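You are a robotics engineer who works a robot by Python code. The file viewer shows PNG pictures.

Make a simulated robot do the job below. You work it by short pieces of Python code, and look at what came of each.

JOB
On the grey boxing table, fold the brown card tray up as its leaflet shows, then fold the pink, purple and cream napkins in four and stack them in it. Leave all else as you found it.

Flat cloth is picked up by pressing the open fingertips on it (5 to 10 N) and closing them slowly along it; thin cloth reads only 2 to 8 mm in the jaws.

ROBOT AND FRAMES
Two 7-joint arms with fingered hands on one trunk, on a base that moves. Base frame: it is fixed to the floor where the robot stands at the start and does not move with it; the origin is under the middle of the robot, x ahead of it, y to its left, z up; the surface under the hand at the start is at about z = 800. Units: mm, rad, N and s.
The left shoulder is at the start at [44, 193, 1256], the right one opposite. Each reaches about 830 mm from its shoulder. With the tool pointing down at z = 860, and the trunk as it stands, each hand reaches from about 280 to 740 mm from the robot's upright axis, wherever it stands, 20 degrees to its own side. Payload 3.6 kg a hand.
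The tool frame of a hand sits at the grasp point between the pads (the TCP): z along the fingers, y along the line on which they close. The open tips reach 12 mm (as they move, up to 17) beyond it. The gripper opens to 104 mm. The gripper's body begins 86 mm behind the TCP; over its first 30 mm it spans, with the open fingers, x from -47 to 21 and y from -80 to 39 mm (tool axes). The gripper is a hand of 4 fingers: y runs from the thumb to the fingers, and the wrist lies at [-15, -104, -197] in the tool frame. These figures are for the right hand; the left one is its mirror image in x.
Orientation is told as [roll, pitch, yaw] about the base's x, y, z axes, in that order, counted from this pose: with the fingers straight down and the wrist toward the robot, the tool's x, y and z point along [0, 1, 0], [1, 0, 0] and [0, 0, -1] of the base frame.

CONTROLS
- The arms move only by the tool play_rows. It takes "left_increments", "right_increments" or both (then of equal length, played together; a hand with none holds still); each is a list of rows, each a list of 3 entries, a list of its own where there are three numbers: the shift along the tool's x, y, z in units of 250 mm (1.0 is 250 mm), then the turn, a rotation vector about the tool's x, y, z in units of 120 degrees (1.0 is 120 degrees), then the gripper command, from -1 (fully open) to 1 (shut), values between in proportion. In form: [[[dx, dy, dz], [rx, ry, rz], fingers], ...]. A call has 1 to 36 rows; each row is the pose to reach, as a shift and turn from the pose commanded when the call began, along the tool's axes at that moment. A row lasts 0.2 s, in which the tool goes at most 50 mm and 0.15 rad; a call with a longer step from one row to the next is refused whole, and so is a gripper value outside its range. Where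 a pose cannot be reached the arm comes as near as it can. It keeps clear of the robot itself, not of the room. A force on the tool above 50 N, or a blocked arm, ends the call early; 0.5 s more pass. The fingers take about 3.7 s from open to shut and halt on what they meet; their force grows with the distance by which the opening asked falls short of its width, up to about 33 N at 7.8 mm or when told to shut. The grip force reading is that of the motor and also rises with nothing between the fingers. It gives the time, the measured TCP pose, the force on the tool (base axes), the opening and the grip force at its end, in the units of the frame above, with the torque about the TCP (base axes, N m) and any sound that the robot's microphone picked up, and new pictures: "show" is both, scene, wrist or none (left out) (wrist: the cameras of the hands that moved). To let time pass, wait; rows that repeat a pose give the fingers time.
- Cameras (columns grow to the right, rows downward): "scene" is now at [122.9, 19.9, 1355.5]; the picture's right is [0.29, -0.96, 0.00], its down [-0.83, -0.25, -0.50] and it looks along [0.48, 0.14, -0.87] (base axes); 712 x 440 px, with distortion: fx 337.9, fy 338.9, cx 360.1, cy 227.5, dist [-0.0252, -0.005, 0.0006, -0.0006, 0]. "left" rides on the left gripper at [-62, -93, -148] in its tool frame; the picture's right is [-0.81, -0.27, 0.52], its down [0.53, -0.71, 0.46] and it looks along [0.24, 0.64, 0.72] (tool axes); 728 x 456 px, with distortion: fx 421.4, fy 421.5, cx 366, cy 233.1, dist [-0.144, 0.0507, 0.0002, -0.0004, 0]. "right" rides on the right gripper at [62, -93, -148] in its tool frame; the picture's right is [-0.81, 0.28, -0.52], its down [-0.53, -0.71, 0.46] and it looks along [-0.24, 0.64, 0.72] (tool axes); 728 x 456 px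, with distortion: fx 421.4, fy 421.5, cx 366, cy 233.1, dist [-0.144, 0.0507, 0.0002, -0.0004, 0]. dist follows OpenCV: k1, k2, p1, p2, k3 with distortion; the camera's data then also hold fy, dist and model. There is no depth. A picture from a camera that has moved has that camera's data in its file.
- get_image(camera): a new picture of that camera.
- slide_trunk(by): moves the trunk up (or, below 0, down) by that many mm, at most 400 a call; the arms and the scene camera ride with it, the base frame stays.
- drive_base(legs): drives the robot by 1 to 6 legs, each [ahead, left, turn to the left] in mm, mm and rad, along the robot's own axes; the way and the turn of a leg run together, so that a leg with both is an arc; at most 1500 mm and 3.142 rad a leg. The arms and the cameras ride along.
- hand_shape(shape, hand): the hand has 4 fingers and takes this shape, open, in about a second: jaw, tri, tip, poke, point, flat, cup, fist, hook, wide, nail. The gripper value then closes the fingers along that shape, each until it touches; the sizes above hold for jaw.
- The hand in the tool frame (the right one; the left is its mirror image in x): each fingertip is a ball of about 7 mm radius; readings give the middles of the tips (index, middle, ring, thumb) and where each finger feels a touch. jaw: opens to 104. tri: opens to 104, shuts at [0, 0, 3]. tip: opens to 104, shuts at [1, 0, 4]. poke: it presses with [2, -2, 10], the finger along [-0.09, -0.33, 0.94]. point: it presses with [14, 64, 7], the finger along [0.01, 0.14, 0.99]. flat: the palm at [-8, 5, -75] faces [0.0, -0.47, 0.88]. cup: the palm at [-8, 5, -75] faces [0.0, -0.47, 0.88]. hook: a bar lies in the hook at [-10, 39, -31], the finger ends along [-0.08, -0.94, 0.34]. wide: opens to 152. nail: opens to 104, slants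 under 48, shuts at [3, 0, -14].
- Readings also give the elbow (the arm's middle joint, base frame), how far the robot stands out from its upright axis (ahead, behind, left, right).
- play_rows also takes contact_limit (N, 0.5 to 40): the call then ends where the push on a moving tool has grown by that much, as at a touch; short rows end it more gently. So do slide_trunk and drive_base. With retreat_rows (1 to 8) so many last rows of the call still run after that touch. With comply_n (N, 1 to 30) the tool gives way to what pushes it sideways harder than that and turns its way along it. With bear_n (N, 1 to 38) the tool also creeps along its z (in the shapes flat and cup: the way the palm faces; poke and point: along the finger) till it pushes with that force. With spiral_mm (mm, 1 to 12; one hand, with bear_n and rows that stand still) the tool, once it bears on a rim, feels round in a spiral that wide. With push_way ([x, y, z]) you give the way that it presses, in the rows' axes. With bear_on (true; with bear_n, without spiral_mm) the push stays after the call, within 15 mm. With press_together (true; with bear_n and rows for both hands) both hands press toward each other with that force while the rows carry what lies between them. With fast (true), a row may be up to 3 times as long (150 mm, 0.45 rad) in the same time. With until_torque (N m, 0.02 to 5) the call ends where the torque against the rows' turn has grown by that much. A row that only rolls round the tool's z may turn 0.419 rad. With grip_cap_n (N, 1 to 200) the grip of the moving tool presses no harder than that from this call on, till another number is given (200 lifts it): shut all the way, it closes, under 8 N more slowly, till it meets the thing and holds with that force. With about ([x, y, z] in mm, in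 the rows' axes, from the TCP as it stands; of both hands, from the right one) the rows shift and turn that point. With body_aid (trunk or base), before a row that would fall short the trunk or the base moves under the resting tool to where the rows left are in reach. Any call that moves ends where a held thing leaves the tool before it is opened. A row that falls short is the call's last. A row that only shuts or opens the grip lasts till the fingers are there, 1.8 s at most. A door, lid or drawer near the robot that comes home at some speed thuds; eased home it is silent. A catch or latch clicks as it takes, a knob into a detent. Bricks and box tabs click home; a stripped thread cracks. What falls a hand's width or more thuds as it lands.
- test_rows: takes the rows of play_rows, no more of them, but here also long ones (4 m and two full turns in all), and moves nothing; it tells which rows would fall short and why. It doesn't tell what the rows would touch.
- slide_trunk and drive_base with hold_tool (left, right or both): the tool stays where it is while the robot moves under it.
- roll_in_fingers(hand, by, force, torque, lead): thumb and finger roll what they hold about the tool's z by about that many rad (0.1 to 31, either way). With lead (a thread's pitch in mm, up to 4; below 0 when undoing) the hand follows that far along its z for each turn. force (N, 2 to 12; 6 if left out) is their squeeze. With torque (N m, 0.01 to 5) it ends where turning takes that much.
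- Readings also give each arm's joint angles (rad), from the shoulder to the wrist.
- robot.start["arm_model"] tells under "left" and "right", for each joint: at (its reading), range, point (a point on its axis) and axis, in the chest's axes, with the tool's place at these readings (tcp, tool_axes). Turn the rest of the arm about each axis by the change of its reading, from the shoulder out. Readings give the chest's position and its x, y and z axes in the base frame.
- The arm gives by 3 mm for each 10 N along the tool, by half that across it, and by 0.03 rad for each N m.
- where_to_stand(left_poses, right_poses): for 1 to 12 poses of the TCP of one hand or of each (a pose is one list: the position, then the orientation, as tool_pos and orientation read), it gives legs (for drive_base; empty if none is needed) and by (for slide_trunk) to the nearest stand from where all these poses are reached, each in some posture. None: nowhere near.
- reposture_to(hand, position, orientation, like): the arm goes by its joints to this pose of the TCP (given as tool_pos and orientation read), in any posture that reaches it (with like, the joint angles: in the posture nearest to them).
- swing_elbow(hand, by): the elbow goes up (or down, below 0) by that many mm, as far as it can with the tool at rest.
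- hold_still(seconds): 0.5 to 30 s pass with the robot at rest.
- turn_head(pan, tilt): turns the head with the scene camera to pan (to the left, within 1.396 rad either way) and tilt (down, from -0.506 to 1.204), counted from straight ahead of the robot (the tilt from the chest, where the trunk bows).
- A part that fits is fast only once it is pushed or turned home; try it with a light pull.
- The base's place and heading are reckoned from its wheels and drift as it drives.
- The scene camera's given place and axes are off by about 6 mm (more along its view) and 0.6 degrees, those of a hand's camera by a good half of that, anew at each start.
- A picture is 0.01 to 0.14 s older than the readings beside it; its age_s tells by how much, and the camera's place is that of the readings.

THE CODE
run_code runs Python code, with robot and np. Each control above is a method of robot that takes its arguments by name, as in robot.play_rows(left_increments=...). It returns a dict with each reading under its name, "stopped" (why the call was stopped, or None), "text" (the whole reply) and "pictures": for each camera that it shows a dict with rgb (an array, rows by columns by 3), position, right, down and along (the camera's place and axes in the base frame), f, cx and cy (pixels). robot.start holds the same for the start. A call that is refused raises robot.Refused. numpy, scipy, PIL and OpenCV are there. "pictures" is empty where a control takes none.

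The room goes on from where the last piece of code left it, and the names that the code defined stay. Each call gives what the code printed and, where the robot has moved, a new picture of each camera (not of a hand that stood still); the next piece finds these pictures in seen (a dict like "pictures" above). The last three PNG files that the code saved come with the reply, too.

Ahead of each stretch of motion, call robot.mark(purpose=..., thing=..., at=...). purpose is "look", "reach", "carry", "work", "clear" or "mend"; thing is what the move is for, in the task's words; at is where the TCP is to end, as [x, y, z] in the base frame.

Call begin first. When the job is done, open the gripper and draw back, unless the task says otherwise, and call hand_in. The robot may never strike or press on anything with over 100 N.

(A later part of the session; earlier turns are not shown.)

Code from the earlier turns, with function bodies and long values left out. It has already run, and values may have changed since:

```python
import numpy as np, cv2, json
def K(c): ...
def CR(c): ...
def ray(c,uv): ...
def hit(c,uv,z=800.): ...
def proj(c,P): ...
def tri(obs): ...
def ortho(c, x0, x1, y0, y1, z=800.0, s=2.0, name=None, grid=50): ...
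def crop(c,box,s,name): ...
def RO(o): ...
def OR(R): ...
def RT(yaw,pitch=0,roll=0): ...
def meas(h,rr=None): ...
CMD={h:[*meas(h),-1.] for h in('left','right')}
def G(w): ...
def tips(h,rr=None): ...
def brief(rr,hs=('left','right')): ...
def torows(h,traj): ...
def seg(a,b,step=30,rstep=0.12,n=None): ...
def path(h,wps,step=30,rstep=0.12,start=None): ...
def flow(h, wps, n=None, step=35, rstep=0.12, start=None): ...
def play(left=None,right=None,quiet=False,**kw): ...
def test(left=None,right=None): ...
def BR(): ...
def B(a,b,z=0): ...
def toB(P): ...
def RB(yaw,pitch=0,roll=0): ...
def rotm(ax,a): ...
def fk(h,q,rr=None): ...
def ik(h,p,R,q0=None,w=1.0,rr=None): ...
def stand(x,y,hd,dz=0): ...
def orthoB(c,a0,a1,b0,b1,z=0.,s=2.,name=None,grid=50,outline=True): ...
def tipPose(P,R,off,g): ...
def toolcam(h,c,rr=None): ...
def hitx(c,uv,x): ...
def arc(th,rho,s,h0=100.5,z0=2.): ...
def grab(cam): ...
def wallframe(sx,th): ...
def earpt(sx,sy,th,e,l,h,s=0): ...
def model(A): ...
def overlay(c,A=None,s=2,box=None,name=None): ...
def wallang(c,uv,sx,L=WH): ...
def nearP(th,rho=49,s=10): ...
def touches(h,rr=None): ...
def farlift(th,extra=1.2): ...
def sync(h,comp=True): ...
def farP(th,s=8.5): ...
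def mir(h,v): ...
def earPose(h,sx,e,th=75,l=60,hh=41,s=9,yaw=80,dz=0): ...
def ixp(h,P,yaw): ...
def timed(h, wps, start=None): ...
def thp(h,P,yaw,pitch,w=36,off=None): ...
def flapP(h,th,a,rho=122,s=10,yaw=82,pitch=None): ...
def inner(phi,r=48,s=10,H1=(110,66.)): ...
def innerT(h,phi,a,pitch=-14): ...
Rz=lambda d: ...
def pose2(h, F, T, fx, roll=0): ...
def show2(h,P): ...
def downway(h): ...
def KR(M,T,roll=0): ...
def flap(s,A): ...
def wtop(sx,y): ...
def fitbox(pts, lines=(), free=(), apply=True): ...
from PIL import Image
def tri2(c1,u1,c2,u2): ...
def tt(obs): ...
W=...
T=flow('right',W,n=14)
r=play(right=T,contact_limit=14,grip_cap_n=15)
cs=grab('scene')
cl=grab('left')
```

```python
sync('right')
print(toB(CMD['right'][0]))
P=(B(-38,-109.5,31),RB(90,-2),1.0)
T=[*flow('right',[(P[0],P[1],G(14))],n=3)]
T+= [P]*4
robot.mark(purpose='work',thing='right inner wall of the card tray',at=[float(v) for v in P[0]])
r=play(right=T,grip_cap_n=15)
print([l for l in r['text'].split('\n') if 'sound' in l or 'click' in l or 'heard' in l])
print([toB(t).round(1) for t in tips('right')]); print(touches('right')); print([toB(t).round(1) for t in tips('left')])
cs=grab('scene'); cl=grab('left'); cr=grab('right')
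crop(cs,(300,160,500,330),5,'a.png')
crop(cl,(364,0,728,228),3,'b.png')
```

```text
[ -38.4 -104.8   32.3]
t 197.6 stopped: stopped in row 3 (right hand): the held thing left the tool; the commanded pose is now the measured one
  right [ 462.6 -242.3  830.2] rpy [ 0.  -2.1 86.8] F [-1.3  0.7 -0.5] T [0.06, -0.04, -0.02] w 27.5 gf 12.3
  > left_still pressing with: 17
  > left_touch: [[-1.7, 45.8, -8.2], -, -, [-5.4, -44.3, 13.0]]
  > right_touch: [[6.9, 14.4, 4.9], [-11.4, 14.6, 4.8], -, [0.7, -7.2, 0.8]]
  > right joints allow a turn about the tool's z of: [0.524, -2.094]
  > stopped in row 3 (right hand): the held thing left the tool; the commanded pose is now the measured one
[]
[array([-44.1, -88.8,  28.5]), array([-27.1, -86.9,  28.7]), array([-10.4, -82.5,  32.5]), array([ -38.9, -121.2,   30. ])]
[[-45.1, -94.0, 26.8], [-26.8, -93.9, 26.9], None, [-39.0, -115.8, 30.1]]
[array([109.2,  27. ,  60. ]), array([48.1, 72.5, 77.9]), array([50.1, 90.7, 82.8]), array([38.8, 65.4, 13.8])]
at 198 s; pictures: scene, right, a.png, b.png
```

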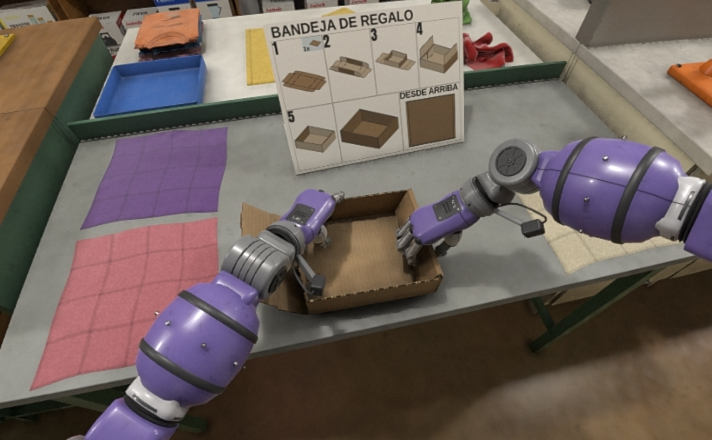

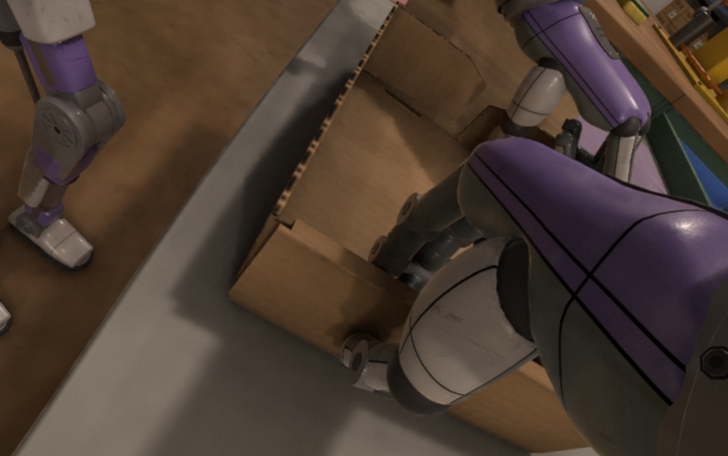

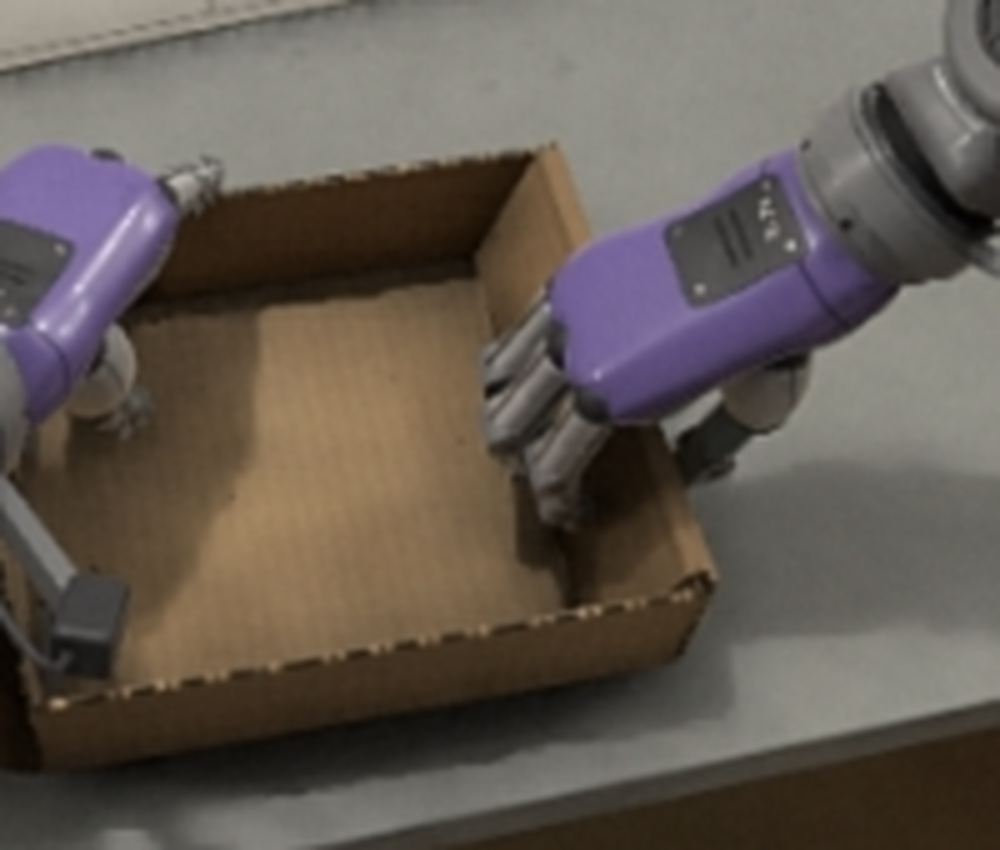

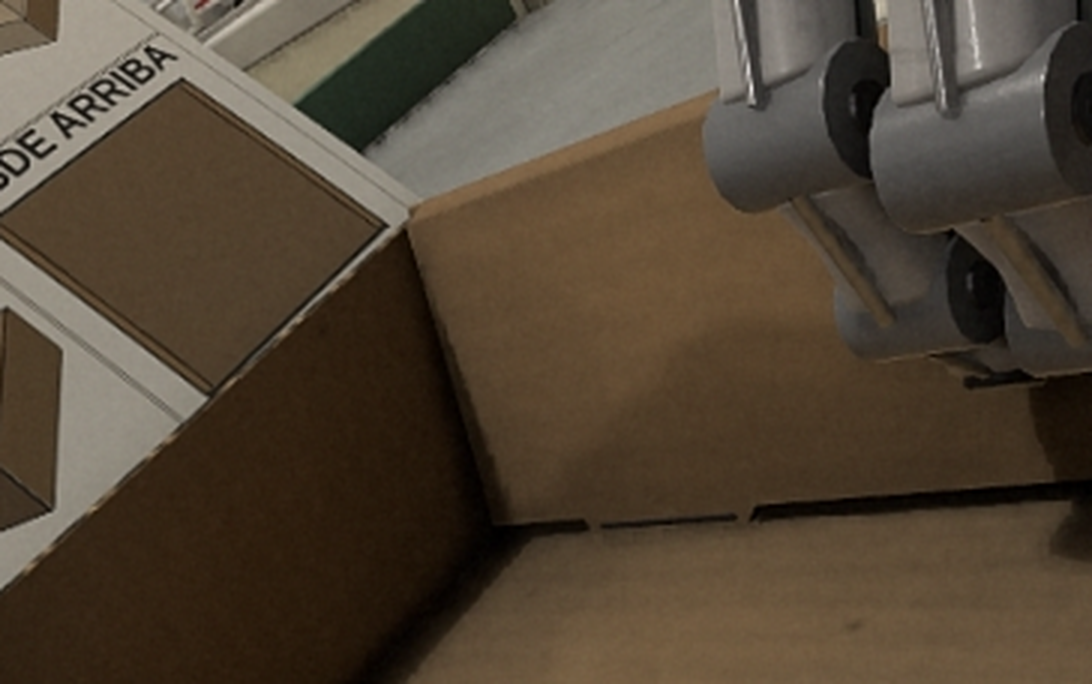

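```python
sync('right')
P=(B(-38,-110,30),RB(90,-2),1.0)
T=[P]*6
r=play(right=T,grip_cap_n=25)
print([l for l in r['text'].split('\n') if 'sound' in l or 'click' in l or 'heard' in l])
print([toB(t).round(1) for t in tips('right')]); print(touches('right')); print([toB(t).round(1) for t in tips('left')])
cs=grab('scene'); cl=grab('left'); cr=grab('right')
crop(cs,(300,160,500,330),5,'a.png')
crop(cl,(364,0,728,228),3,'b.png')
```

```text
t 199.3 stopped: None
  right [ 462.4 -242.8  830.4] rpy [ 0.  -2.6 87. ] F [-1.5  2.   3.2] T [0.13, -0.03, 0.06] w 22.1 gf 25.1
  > left_mean force: [1.53, 1.04, 16.5]
  > left_still pressing with: 17
  > left_touch: [[-1.4, 47.0, -7.5], -, -, [-5.7, -44.0, 12.6]]
  > right_mean force: [-0.88, 2.18, 2.91]
  > right_touch: [[5.6, 15.0, 4.1], [-10.9, 15.8, 5.5], [-27.2, 14.9, 0.4], [0.4, -7.4, 0.9]]
  > right joints allow a turn about the tool's z of: [0.524, -2.094]
[]
[array([-43.6, -89.9,  28.9]), array([-27.7, -89.4,  29.7]), array([-11.5, -89.3,  33.3]), array([ -39. , -121.4,   29.9])]
[[-44.0, -93.9, 28.0], [-27.5, -93.1, 26.6], [-11.2, -94.2, 31.7], [-38.8, -116.5, 30.2]]
[array([109.2,  27.1,  60. ]), array([48.1, 72.6, 77.9]), array([50.1, 90.8, 82.8]), array([38.8, 65.5, 13.8])]
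at 199 s; pictures: scene, right, a.png, b.png
```

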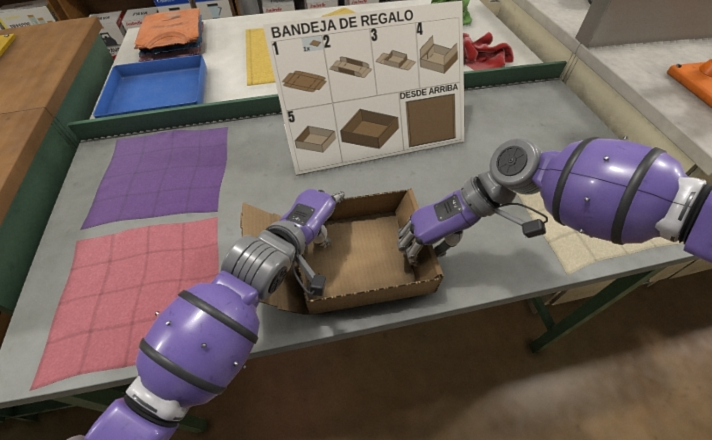

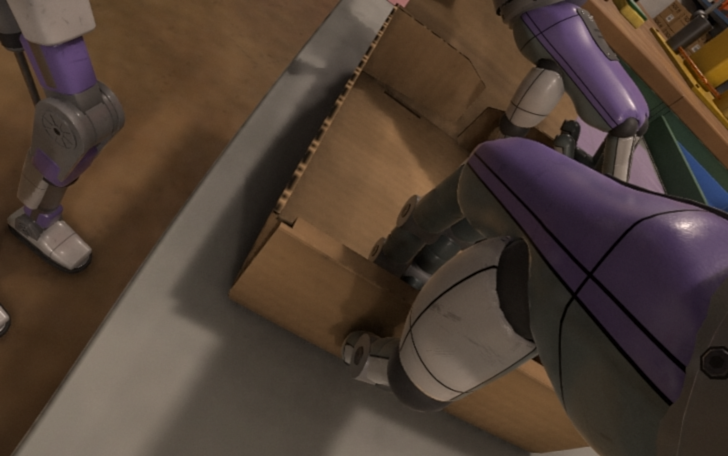

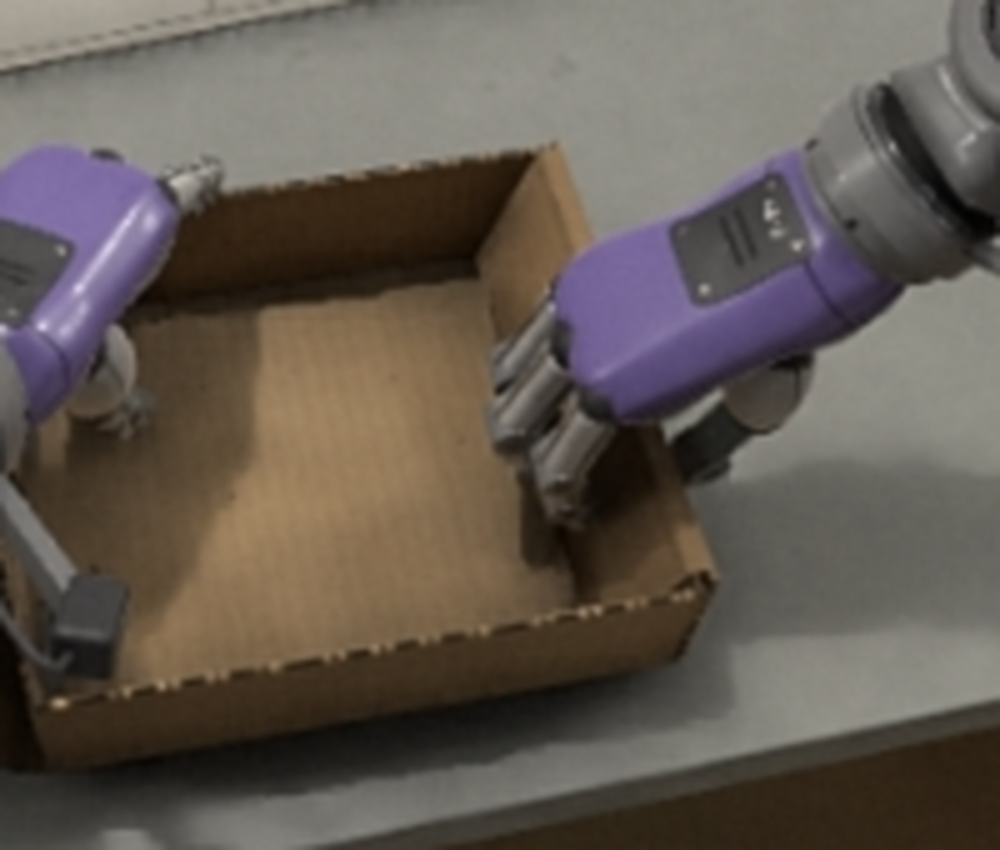

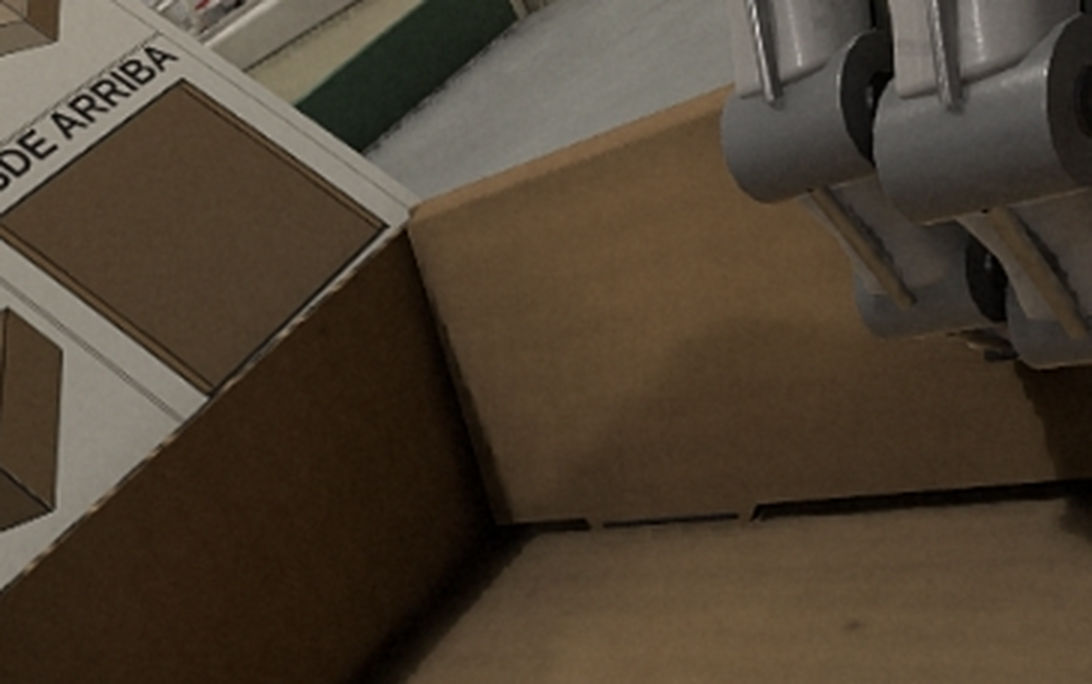

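```python
for uv in [(364+592/3,530/3),(364+748/3,522/3)]:
    print(toB(hit(cl,uv,801.7)).round(1))
crop(cl,(500,130,728,210),6,'b.png')
crop(cr,(210,180,430,400),5,'c.png')
print(r['text'])
```

```text
[[ 70.6 -86.4   2.7]]
[[ 37.3 -86.2   2.7]]
clock: 199.3
left_tool_pos: [575.0, -88.3, 835.1]
left_orientation: [-0.005, -0.503, -0.606]
left_force: [1.5, 1.2, 16.6]
left_mean force: [1.53, 1.04, 16.5]
left_still pressing with: 17
left_ft_torque: [-0.06, 0.18, 0.15]
left_grip_width: 89.1
left_finger_force: 5.0
left_shape: nail
left_fingertips: [[2.4, 54.7, 2.8], [8.7, -3.2, -49.5], [25.2, -7.7, -57.7], [-2.0, -37.7, 4.7]]
left_touch: [[-1.4, 47.0, -7.5], -, -, [-5.7, -44.0, 12.6]]
left_joint angles: [0.415, 0.286, -0.466, 1.721, 0.113, -0.531, 0.208]
left_elbow: [207.0, 213.0, 957.0]
right_tool_pos: [462.4, -242.8, 830.4]
right_orientation: [0.0, -0.045, 1.518]
right_force: [-1.5, 2.0, 3.2]
right_mean force: [-0.88, 2.18, 2.91]
right_ft_torque: [0.13, -0.03, 0.06]
right_grip_width: 22.1
right_finger_force: 25.1
right_shape: jaw
right_fingertips: [[5.2, 19.1, 3.4], [-10.7, 19.6, 2.6], [-26.9, 19.9, -1.0], [0.6, -12.3, 0.9]]
right_touch: [[5.6, 15.0, 4.1], [-10.9, 15.8, 5.5], [-27.2, 14.9, 0.4], [0.4, -7.4, 0.9]]
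right_joint angles: [1.401, 0.738, -1.564, 1.391, 1.998, -0.937, -1.405]
right_elbow: [227.0, -457.0, 1138.0]
right joints allow a turn about the tool's z of: [0.524, -2.094]
trunk travel left (down, up): [-481.0, 55.0]
robot x, y, heading: [54.2, -29.5, -0.227]
stands out: [580.0, 260.0, 340.0, 450.0]
chest position: [76.0, -32.0, 1262.8]
chest axes: [[0.9243, -0.2095, -0.319], [0.221, 0.9753, -0.0003], [0.3112, -0.0703, 0.9478]]
head pan, tilt: [0.0, 0.949]
at 199 s; pictures: b.png, c.png
```

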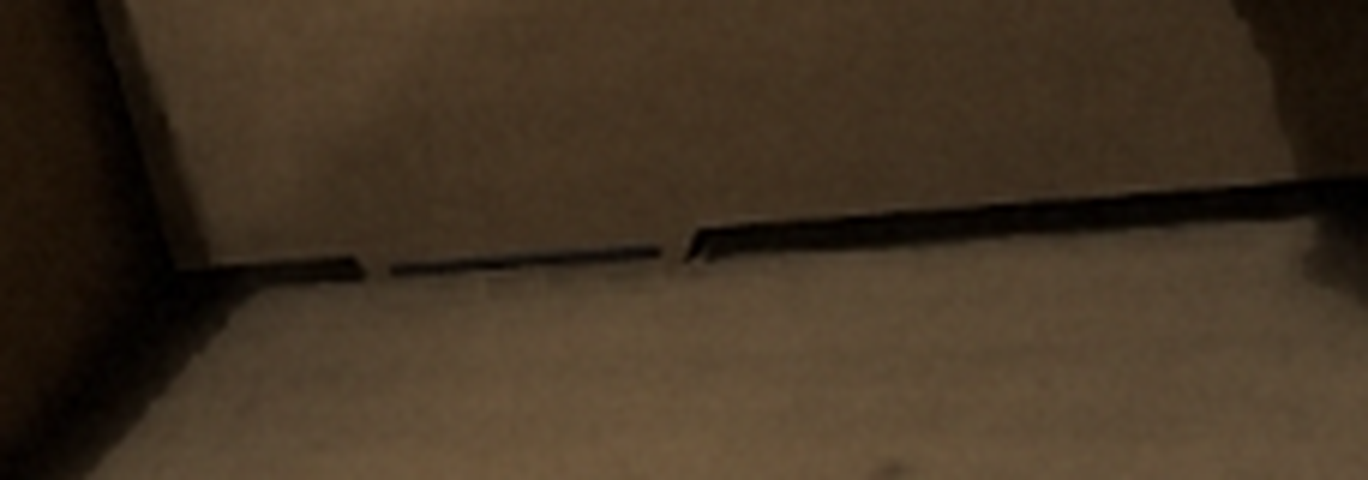

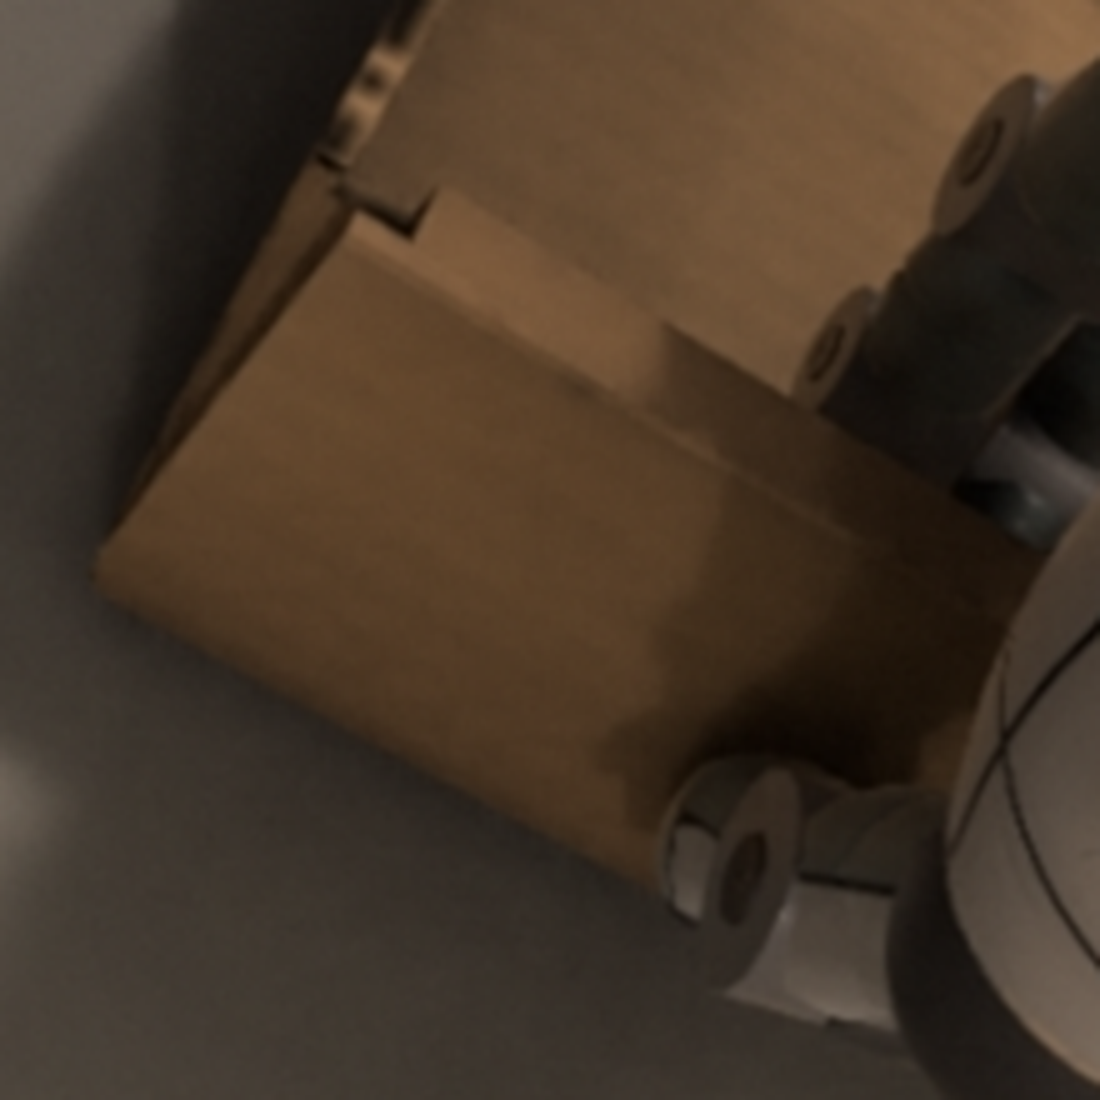

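```python
p0,R0,g0=CMD['right']
Th=B(-39,-121.4,30)
off=R0.T@(Th-p0)
print(off)
T=[]
for k,pit in enumerate([-5,-8,-11,-14,-14,-14]):
    R=RB(90,pit); T.append((Th-R@off,R,1.0))
r=play(right=T,grip_cap_n=28)
print([l for l in r['text'].split('\n') if 'sound' in l or 'click' in l or 'heard' in l])
print([toB(t).round(1) for t in tips('right')]); print(touches('right')); print([toB(t).round(1) for t in tips('left')])
cs=grab('scene'); cl=grab('left'); cr=grab('right')
crop(cr,(210,180,430,400),4,'c.png')
crop(cl,(364,0,728,228),3,'b.png')
```

```text
[  1.  -11.4  -0.4]
Traceback (most recent call last):
  File "code72", line 9, in <module>
    r=play(right=T,grip_cap_n=28)
  File "code5", line 62, in play
    rr=robot.play_rows(**a,**kw);ST['r']=rr
Refused: row 1 steps farther than a row can; nothing moved
at 199 s; pictures: scene
```

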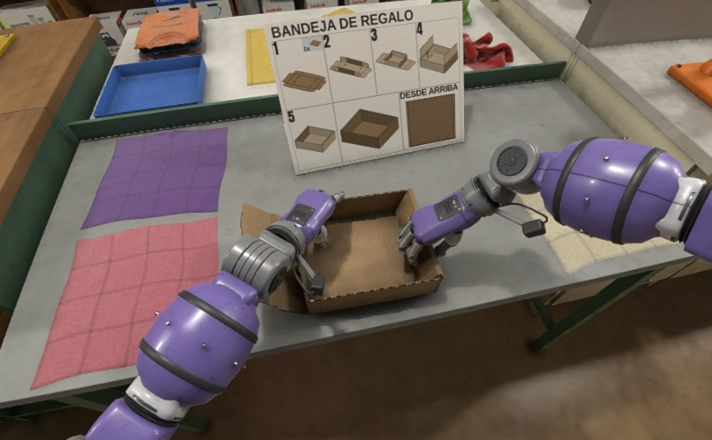

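```python
import types
used={}
for n,f in list(globals().items()):
    if isinstance(f,types.FunctionType) and f.__globals__ is globals():
        names=set(f.__code__.co_names)
        for c_ in f.__code__.co_consts:
            if isinstance(c_,types.CodeType): names|=set(c_.co_names)
        for k_ in names:
            if k_ in globals() and not isinstance(globals()[k_],(types.FunctionType,types.ModuleType)):
                used.setdefault(k_,[]).append(n)
print(used)
```

```text
{'c_': ['ray', 'ortho'], 'T': ['proj', 'ortho', 'OR', 'sync', 'tips', 'torows', 'seg', 'flow', 'fk', 'ik', 'stand', 'toolcam', 'overlay', 'timed', 'show2', 'downway'], 'Rot': ['RO', 'OR', 'sync', 'torows', 'seg', 'flow', 'BR', 'stand', 'timed', 'Rz', 'pose2'], 'R0': ['RO', 'OR'], 'd2r': ['RT', 'brief', 'torows', 'arc', 'wallframe', 'earpt', 'model', 'farlift', 'inner', 'show2', 'flap', 'f'], 'ST': ['meas', 'sync', 'tips', 'play', 'fk', 'ik', 'touches'], 'CMD': ['sync', 'torows', 'path', 'flow', 'play', 'timed', 'downway'], 'Slerp': ['flow', 'timed'], 'robot': ['play', 'test', 'stand', 'grab'], 'AMN': ['fk'], 'AM': ['ik'], 'BX': ['BR', 'B', 'toB', 'RB', 'fitbox'], 'TH': ['nearP', 'thp'], 'g': ['nearP', 'farlift', 'farP'], 'ZH': ['wallframe', 'model', 'flap', 'f'], 'HA': ['wallframe'], 'IW': ['model', 'flap', 'f'], 'HB': ['model', 'flap', 'f'], 'OW': ['model', 'flap', 'f'], 'WH': ['model', 'wtop'], 'RIM': ['model', 'flap', 'f'], 'ANG': ['overlay', 'fitbox'], 'Rr0': ['farlift'], 'p0': ['farlift'], 'IX44': ['farP'], 'IXO': ['earPose', 'ixp']}
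at 199 s; pictures: none, as the robot has not moved
```

```python
R0=np.array([[0.,1,0],[1,0,0],[0,0,-1]])
print(np.abs(CMD['right'][1]-RB(90,-2)).max(), toB(CMD['right'][0]))
assert np.abs(CMD['right'][1]-RB(90,-2)).max()<1e-6
pa,Ra,ga=CMD['right']
Th=B(-39,-121.4,30)
off=Ra.T@(Th-pa)
T=[]
for pit in [-5,-8,-11,-14,-14,-14]:
    Rb=RB(90,pit); T.append((Th-Rb@off,Rb,1.0))
def snd(r): 
    return [l for l in r['text'].split('\n') if any(w in l.lower() for w in ('sound','click','heard','micro','thud','crack'))]
def rep(h):
    print(h,[toB(t).round(1).tolist() for t in tips(h)],touches(h))
r=play(right=T,grip_cap_n=28)
print(snd(r)); rep('right'); rep('left')
cs=grab('scene'); cl=grab('left'); cr=grab('right')
crop(cr,(210,180,430,400),4,'c.png')
crop(cl,(364,0,728,228),3,'b.png')
```

```text
0.0 [ -38. -110.   30.]
t 201.0 stopped: None
  right [ 460.7 -246.6  829.2] rpy [  0.1 -14.1  87. ] F [-3.4 -4.6 -0.3] T [0.0, -0.03, 0.02] w 14.3 gf 27.7
  > left_mean force: [0.36, 2.53, 17.0]
  > left_still pressing with: 17
  > left_touch: [[-1.4, 46.6, -7.4], -, -, [-5.3, -43.9, 13.7]]
  > right_mean force: [-2.97, -4.15, -0.17]
  > right_touch: [[4.9, 7.6, 2.1], [-9.5, 8.8, 1.7], [-27.0, 10.2, -2.3], [0.8, -1.4, 0.9]]
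  > right joints allow a turn about the tool's z of: [0.698, -1.745]
[]
right [[-46.0, -100.3, 30.2], [-30.8, -98.9, 30.9], [-13.0, -98.5, 34.3], [-41.1, -119.2, 28.8]] [[-44.8, -105.1, 30.0], [-30.4, -104.0, 30.7], [-12.9, -103.7, 34.9], [-40.7, -114.1, 29.0]]
left [[108.9, 26.9, 60.0], [47.8, 72.4, 78.1], [49.9, 90.6, 83.0], [37.5, 66.3, 13.5]] [[96.7, 30.1, 65.1], None, None, [35.8, 63.2, 3.1]]
at 201 s; pictures: scene, right, c.png, b.png
```

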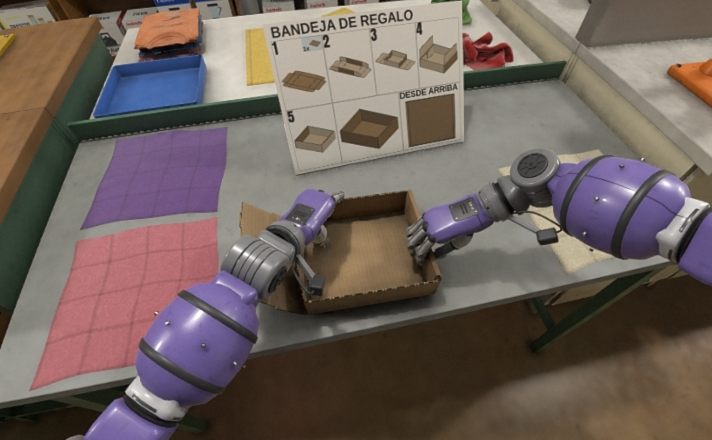

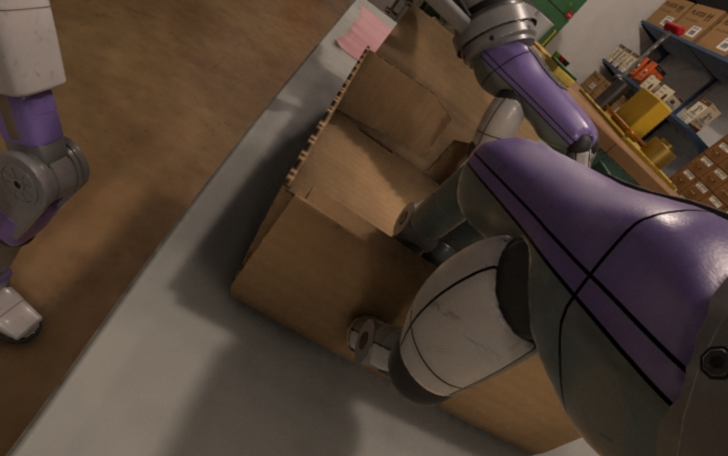

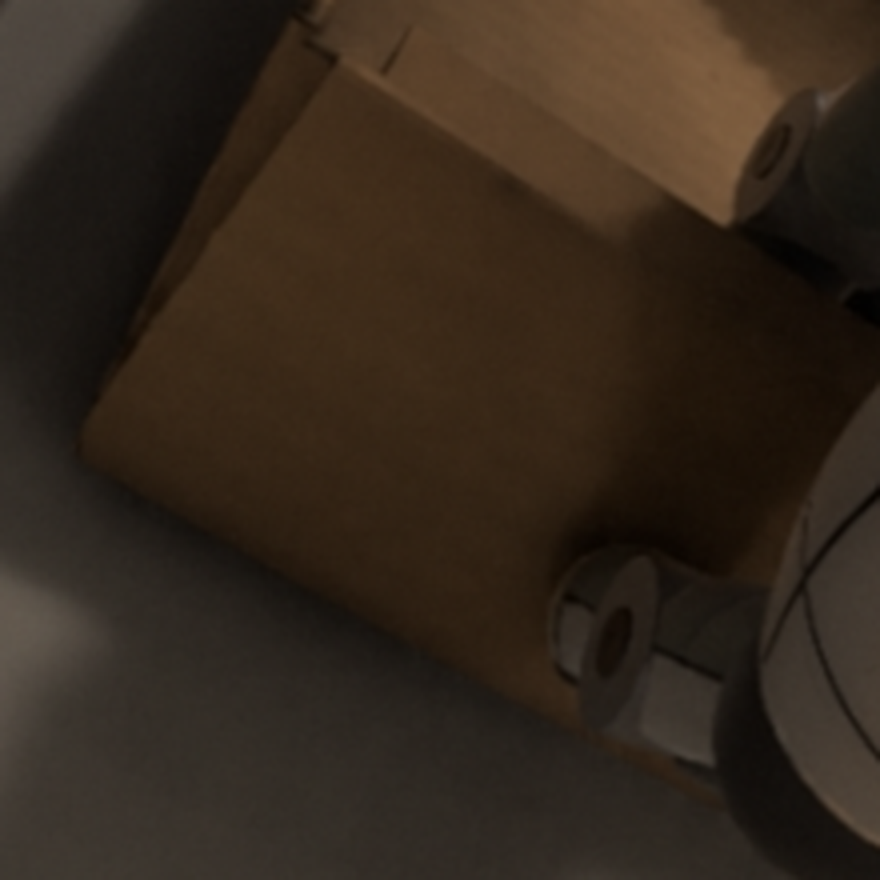

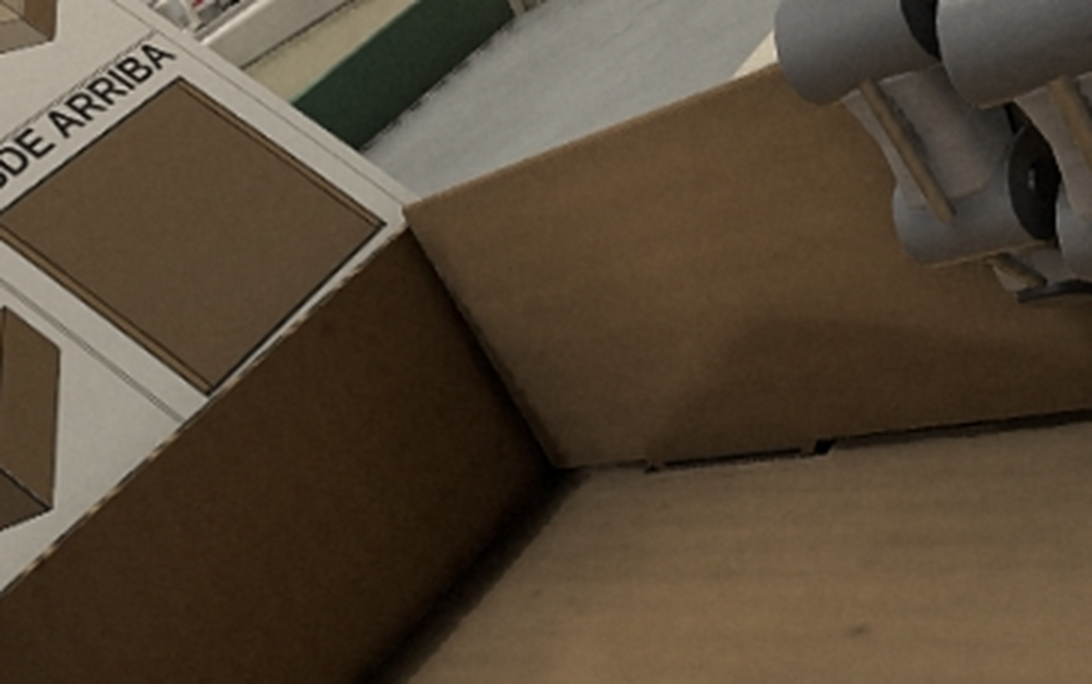

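```python
T=[]
for k,pit in enumerate([-10,-6,-2,2,6,10,10,10]):
    Rb=RB(90,pit); kk=min(k+1,6)/6
    T.append((B(-39,-110,31-5*kk),Rb,1.0))
r=play(right=T,grip_cap_n=28)
print(snd(r)); rep('right'); rep('left')
cs=grab('scene'); cl=grab('left'); cr=grab('right')
crop(cr,(210,180,430,400),4,'c.png')
crop(cl,(364,0,728,228),3,'b.png')
```

```text
t 202.6 stopped: None
  right [ 461.2 -244.4  829.1] rpy [ 0.   9.3 87.1] F [-4.4 -2.4 10.3] T [0.1, -0.01, 0.01] w 12.7 gf 28.0
  > left_mean force: [1.46, 1.78, 16.91]
  > left_still pressing with: 17
  > left_touch: [[-0.5, 46.0, -8.9], -, -, [-4.5, -43.9, 12.8]]
  > right_mean force: [-4.53, -2.86, 10.3]
  > right_touch: [[4.8, 6.3, 3.0], [-9.7, 6.7, 3.0], -, [0.9, -2.8, 0.4]]
  > right joints allow a turn about the tool's z of: [3.491, -2.269]
[]
right [[-46.1, -100.2, 25.9], [-30.1, -100.0, 26.6], [-12.5, -98.5, 30.8], [-40.5, -118.2, 30.6]] [[-44.3, -105.0, 26.1], [-29.8, -104.6, 26.1], None, [-40.4, -113.6, 30.2]]
left [[108.6, 27.2, 60.0], [47.5, 72.7, 77.9], [49.5, 90.9, 82.9], [38.7, 66.0, 13.2]] [[95.8, 31.7, 66.1], None, None, [35.6, 64.2, 3.7]]
at 203 s; pictures: scene, right, c.png, b.png
```

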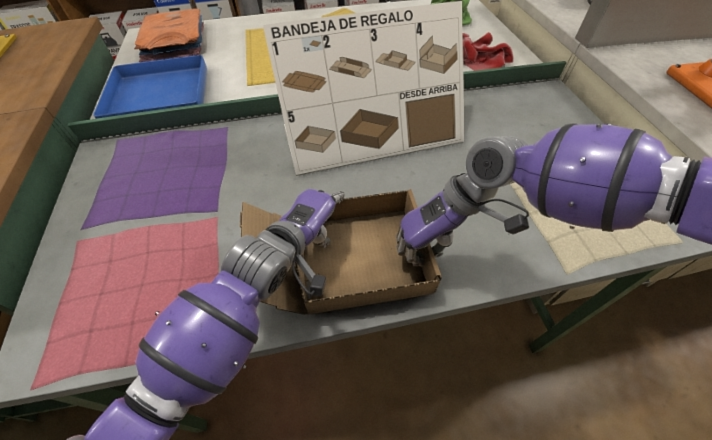

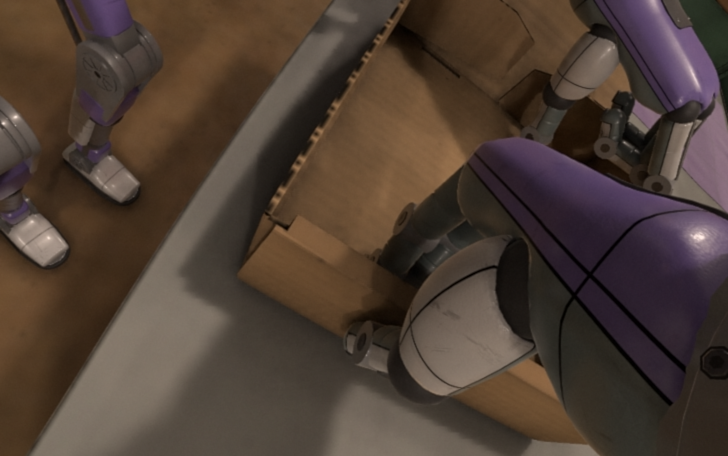

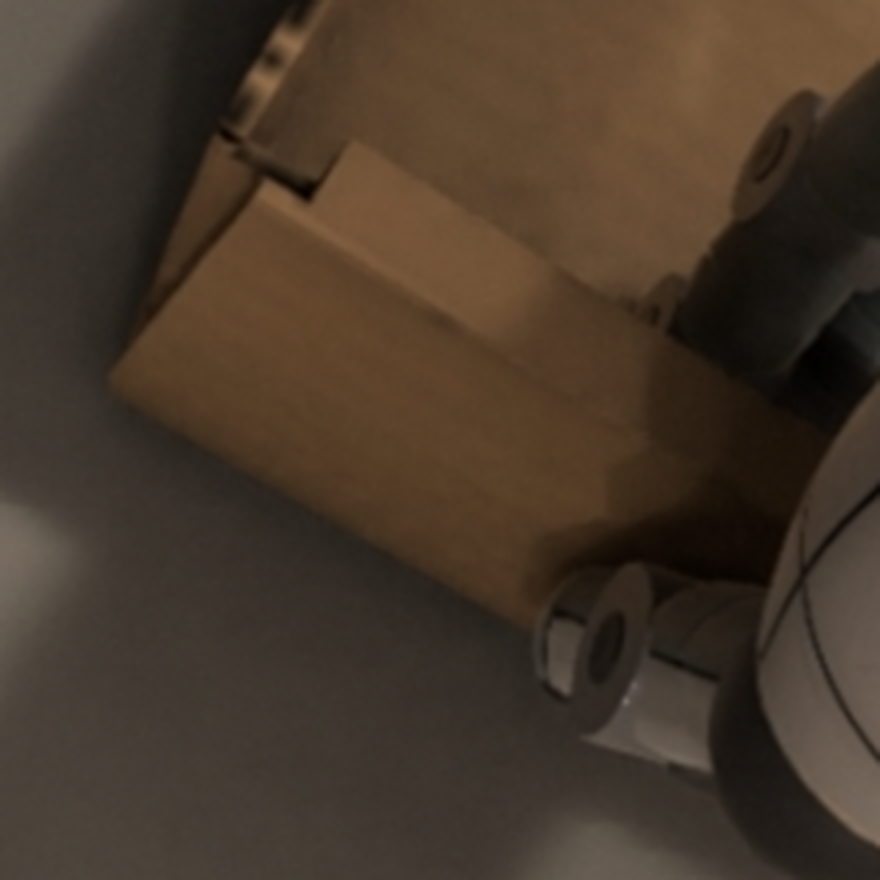

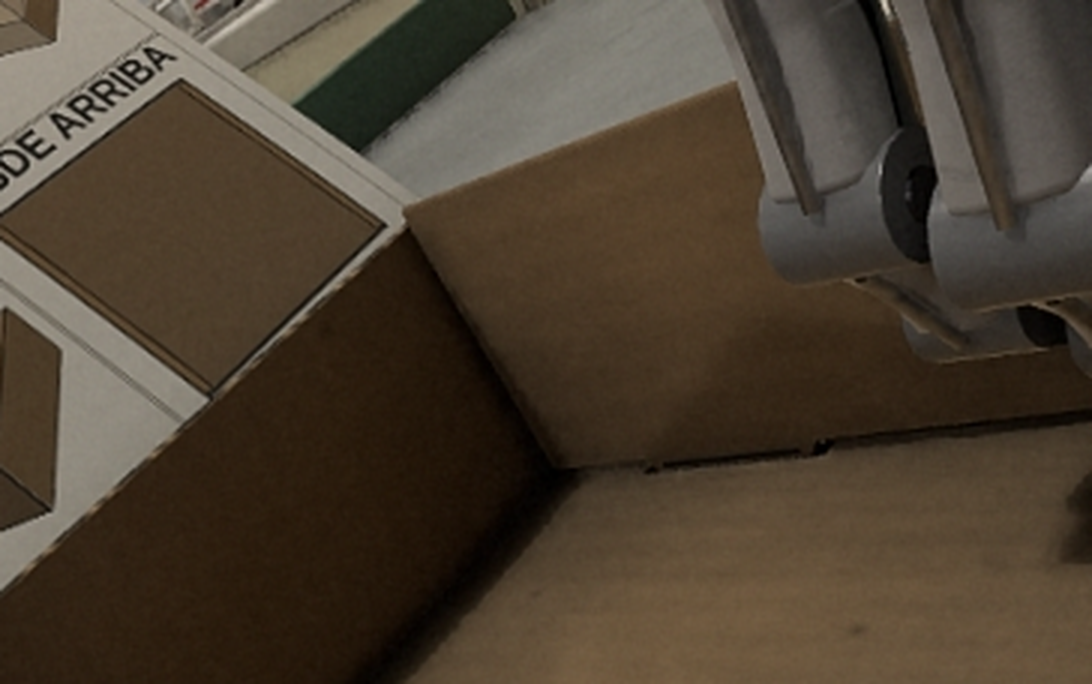

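```python
print(r['text'])
ims=[grab('left')['rgb'].astype(float) for _ in range(6)]
m=np.mean(ims,0)
def save(m,box,s,name,gam=0.6):
    x0,y0,x1,y1=box
    a=(np.clip(m[y0:y1,x0:x1]/255,0,1)**gam*255).astype(np.uint8)
    Image.fromarray(a).resize(((x1-x0)*s,(y1-y0)*s),Image.BICUBIC).save(name)
save(m,(540,125,728,175),8,'b.png')
ims=[grab('right')['rgb'].astype(float) for _ in range(6)]
m2=np.mean(ims,0)
save(m2,(230,185,350,295),9,'c.png')
ims=[grab('scene')['rgb'].astype(float) for _ in range(6)]
m3=np.mean(ims,0)
save(m3,(360,175,460,315),8,'a.png',0.8)
```

```text
clock: 202.6
left_tool_pos: [574.4, -88.2, 835.1]
left_orientation: [-0.004, -0.503, -0.606]
left_force: [1.5, 2.1, 17.0]
left_mean force: [1.46, 1.78, 16.91]
left_still pressing with: 17
left_ft_torque: [-0.06, 0.18, 0.12]
left_grip_width: 89.1
left_finger_force: 4.9
left_shape: nail
left_fingertips: [[2.4, 54.7, 2.8], [8.7, -3.2, -49.5], [25.2, -7.7, -57.7], [-1.4, -37.8, 5.3]]
left_touch: [[-0.5, 46.0, -8.9], -, -, [-4.5, -43.9, 12.8]]
left_joint angles: [0.415, 0.286, -0.466, 1.717, 0.113, -0.529, 0.206]
left_elbow: [207.0, 213.0, 957.0]
right_tool_pos: [461.2, -244.4, 829.1]
right_orientation: [0.0, 0.162, 1.52]
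right_force: [-4.4, -2.4, 10.3]
right_mean force: [-4.53, -2.86, 10.3]
right_ft_torque: [0.1, -0.01, 0.01]
right_grip_width: 12.7
right_finger_force: 28.0
right_shape: jaw
right_fingertips: [[6.6, 11.1, 2.4], [-9.4, 11.2, 1.7], [-27.0, 12.0, -2.7], [1.0, -7.4, 0.7]]
right_touch: [[4.8, 6.3, 3.0], [-9.7, 6.7, 3.0], -, [0.9, -2.8, 0.4]]
right_joint angles: [1.51, 0.696, -1.695, 1.48, 1.763, -0.92, -1.124]
right_elbow: [246.0, -450.0, 1156.0]
right joints allow a turn about the tool's z of: [3.491, -2.269]
trunk travel left (down, up): [-481.0, 55.0]
robot x, y, heading: [54.2, -29.5, -0.227]
stands out: [580.0, 260.0, 340.0, 440.0]
chest position: [75.0, -32.2, 1263.2]
chest axes: [[0.9249, -0.2095, -0.3173], [0.221, 0.9753, 0.0001], [0.3095, -0.0702, 0.9483]]
head pan, tilt: [0.0, 0.949]
at 203 s; pictures: b.png, c.png, a.png
```

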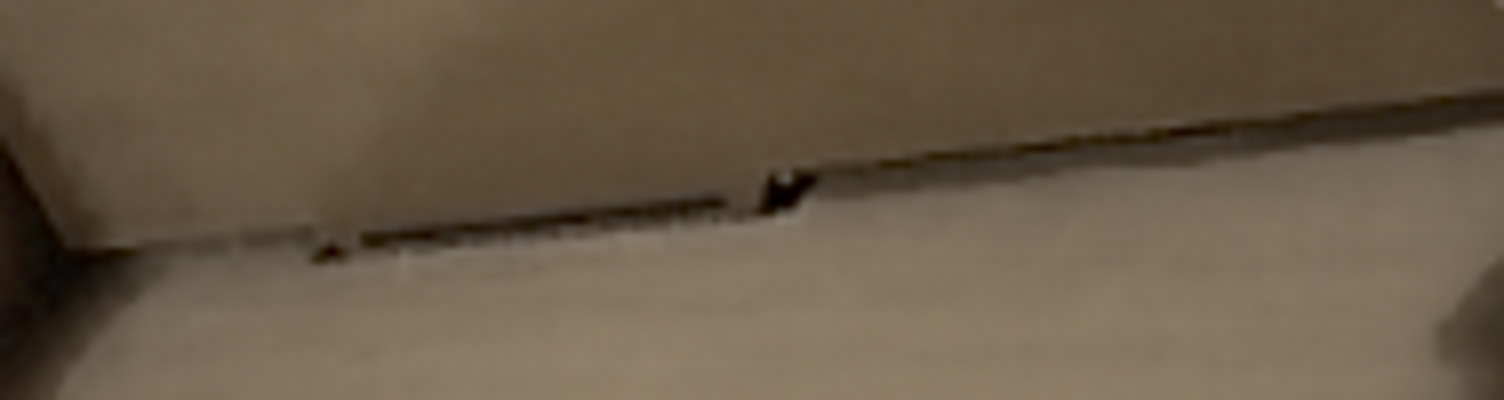

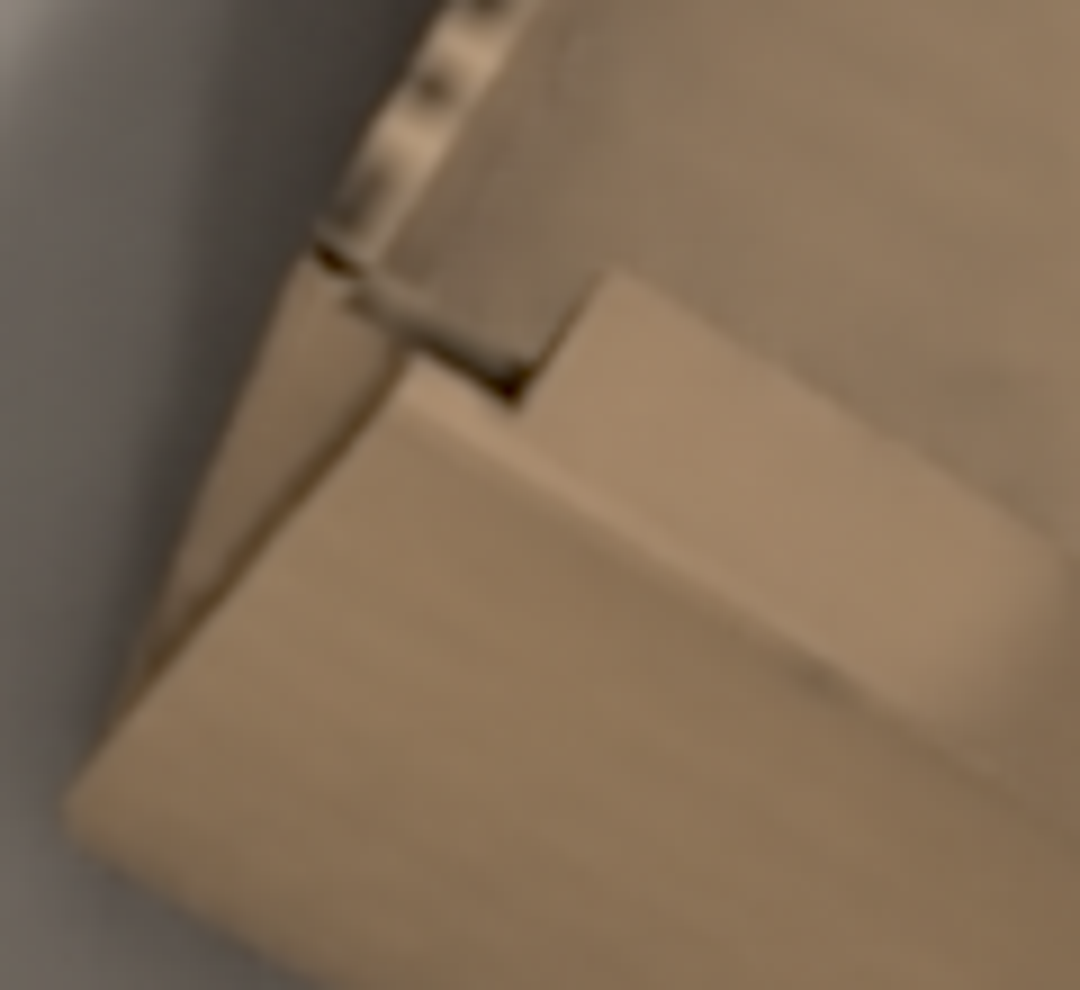

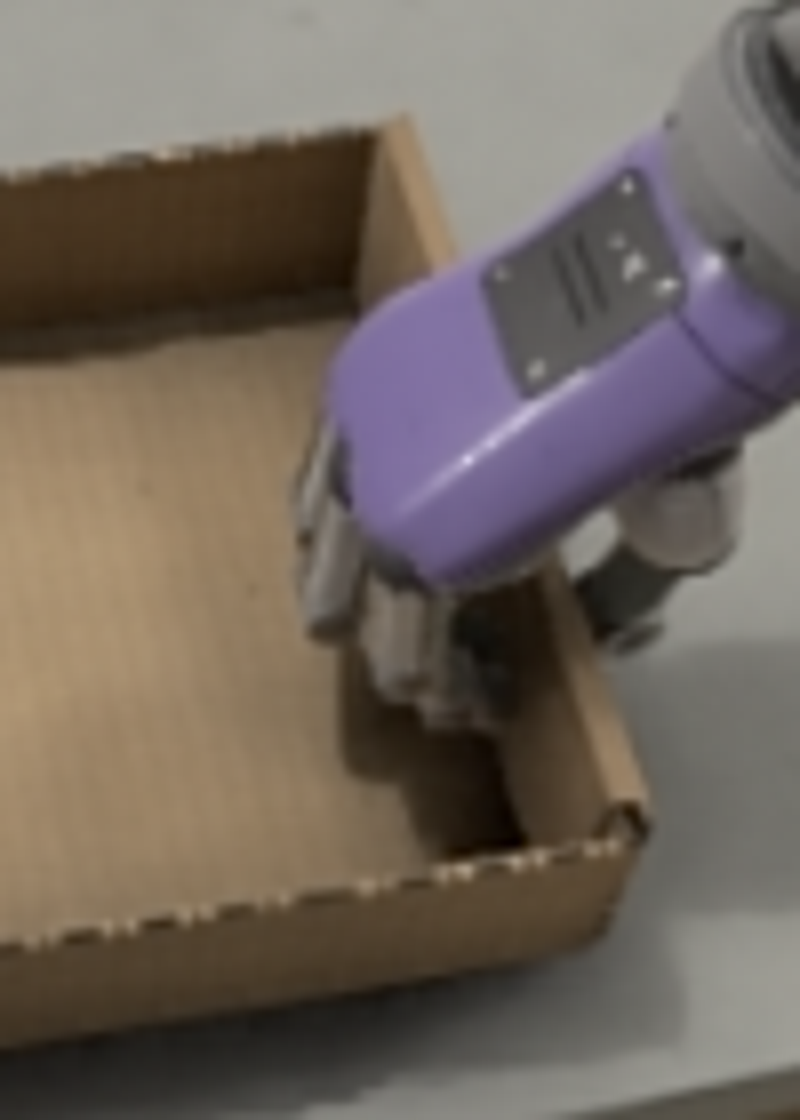

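```python
T=seg(tuple(CMD['right']),(B(-40,-110,14),RB(90,6),1.0),n=6)
robot.mark(purpose='work',thing='tabs of the right inner wall',at=[float(v) for v in B(-40,-110,22)])
r=play(right=T,grip_cap_n=30,contact_limit=24)
print(snd(r)); rep('right'); rep('left')
def avg(cam,n=5): return np.mean([grab(cam)['rgb'].astype(float) for _ in range(n)],0)
save(avg('left'),(540,125,728,175),8,'b.png')
```

```text
t 204.3 stopped: None
  right [ 461.1 -243.5  826. ] rpy [-0.1  5.1 87.1] F [-8.  -5.8 29.7] T [0.06, 0.01, 0.03] w 15.1 gf 29.9
  > left_still pressing with: 17
  > left_touch: [[-0.6, 46.6, -8.3], -, -, [-5.1, -42.9, 12.7]]
  > right_touch: [[4.1, 6.2, 1.7], [-11.0, 6.5, 0.8], [-26.5, 6.5, -1.0], [1.5, -3.9, -0.2]]
  > right joints allow a turn about the tool's z of: [0.524, -2.269]
[]
right [[-45.0, -101.1, 25.5], [-28.4, -98.6, 25.6], [-13.1, -97.5, 27.4], [-40.7, -118.3, 27.9]] [[-43.8, -103.9, 24.7], [-28.7, -103.5, 25.6], [-13.2, -103.3, 27.5], [-41.2, -113.7, 27.5]]
left [[108.2, 27.4, 60.0], [47.0, 72.9, 77.8], [49.0, 91.1, 82.7], [38.3, 66.1, 13.1]] [[96.0, 31.4, 65.8], None, None, [35.6, 63.4, 4.2]]
at 204 s; pictures: scene, right, b.png
```

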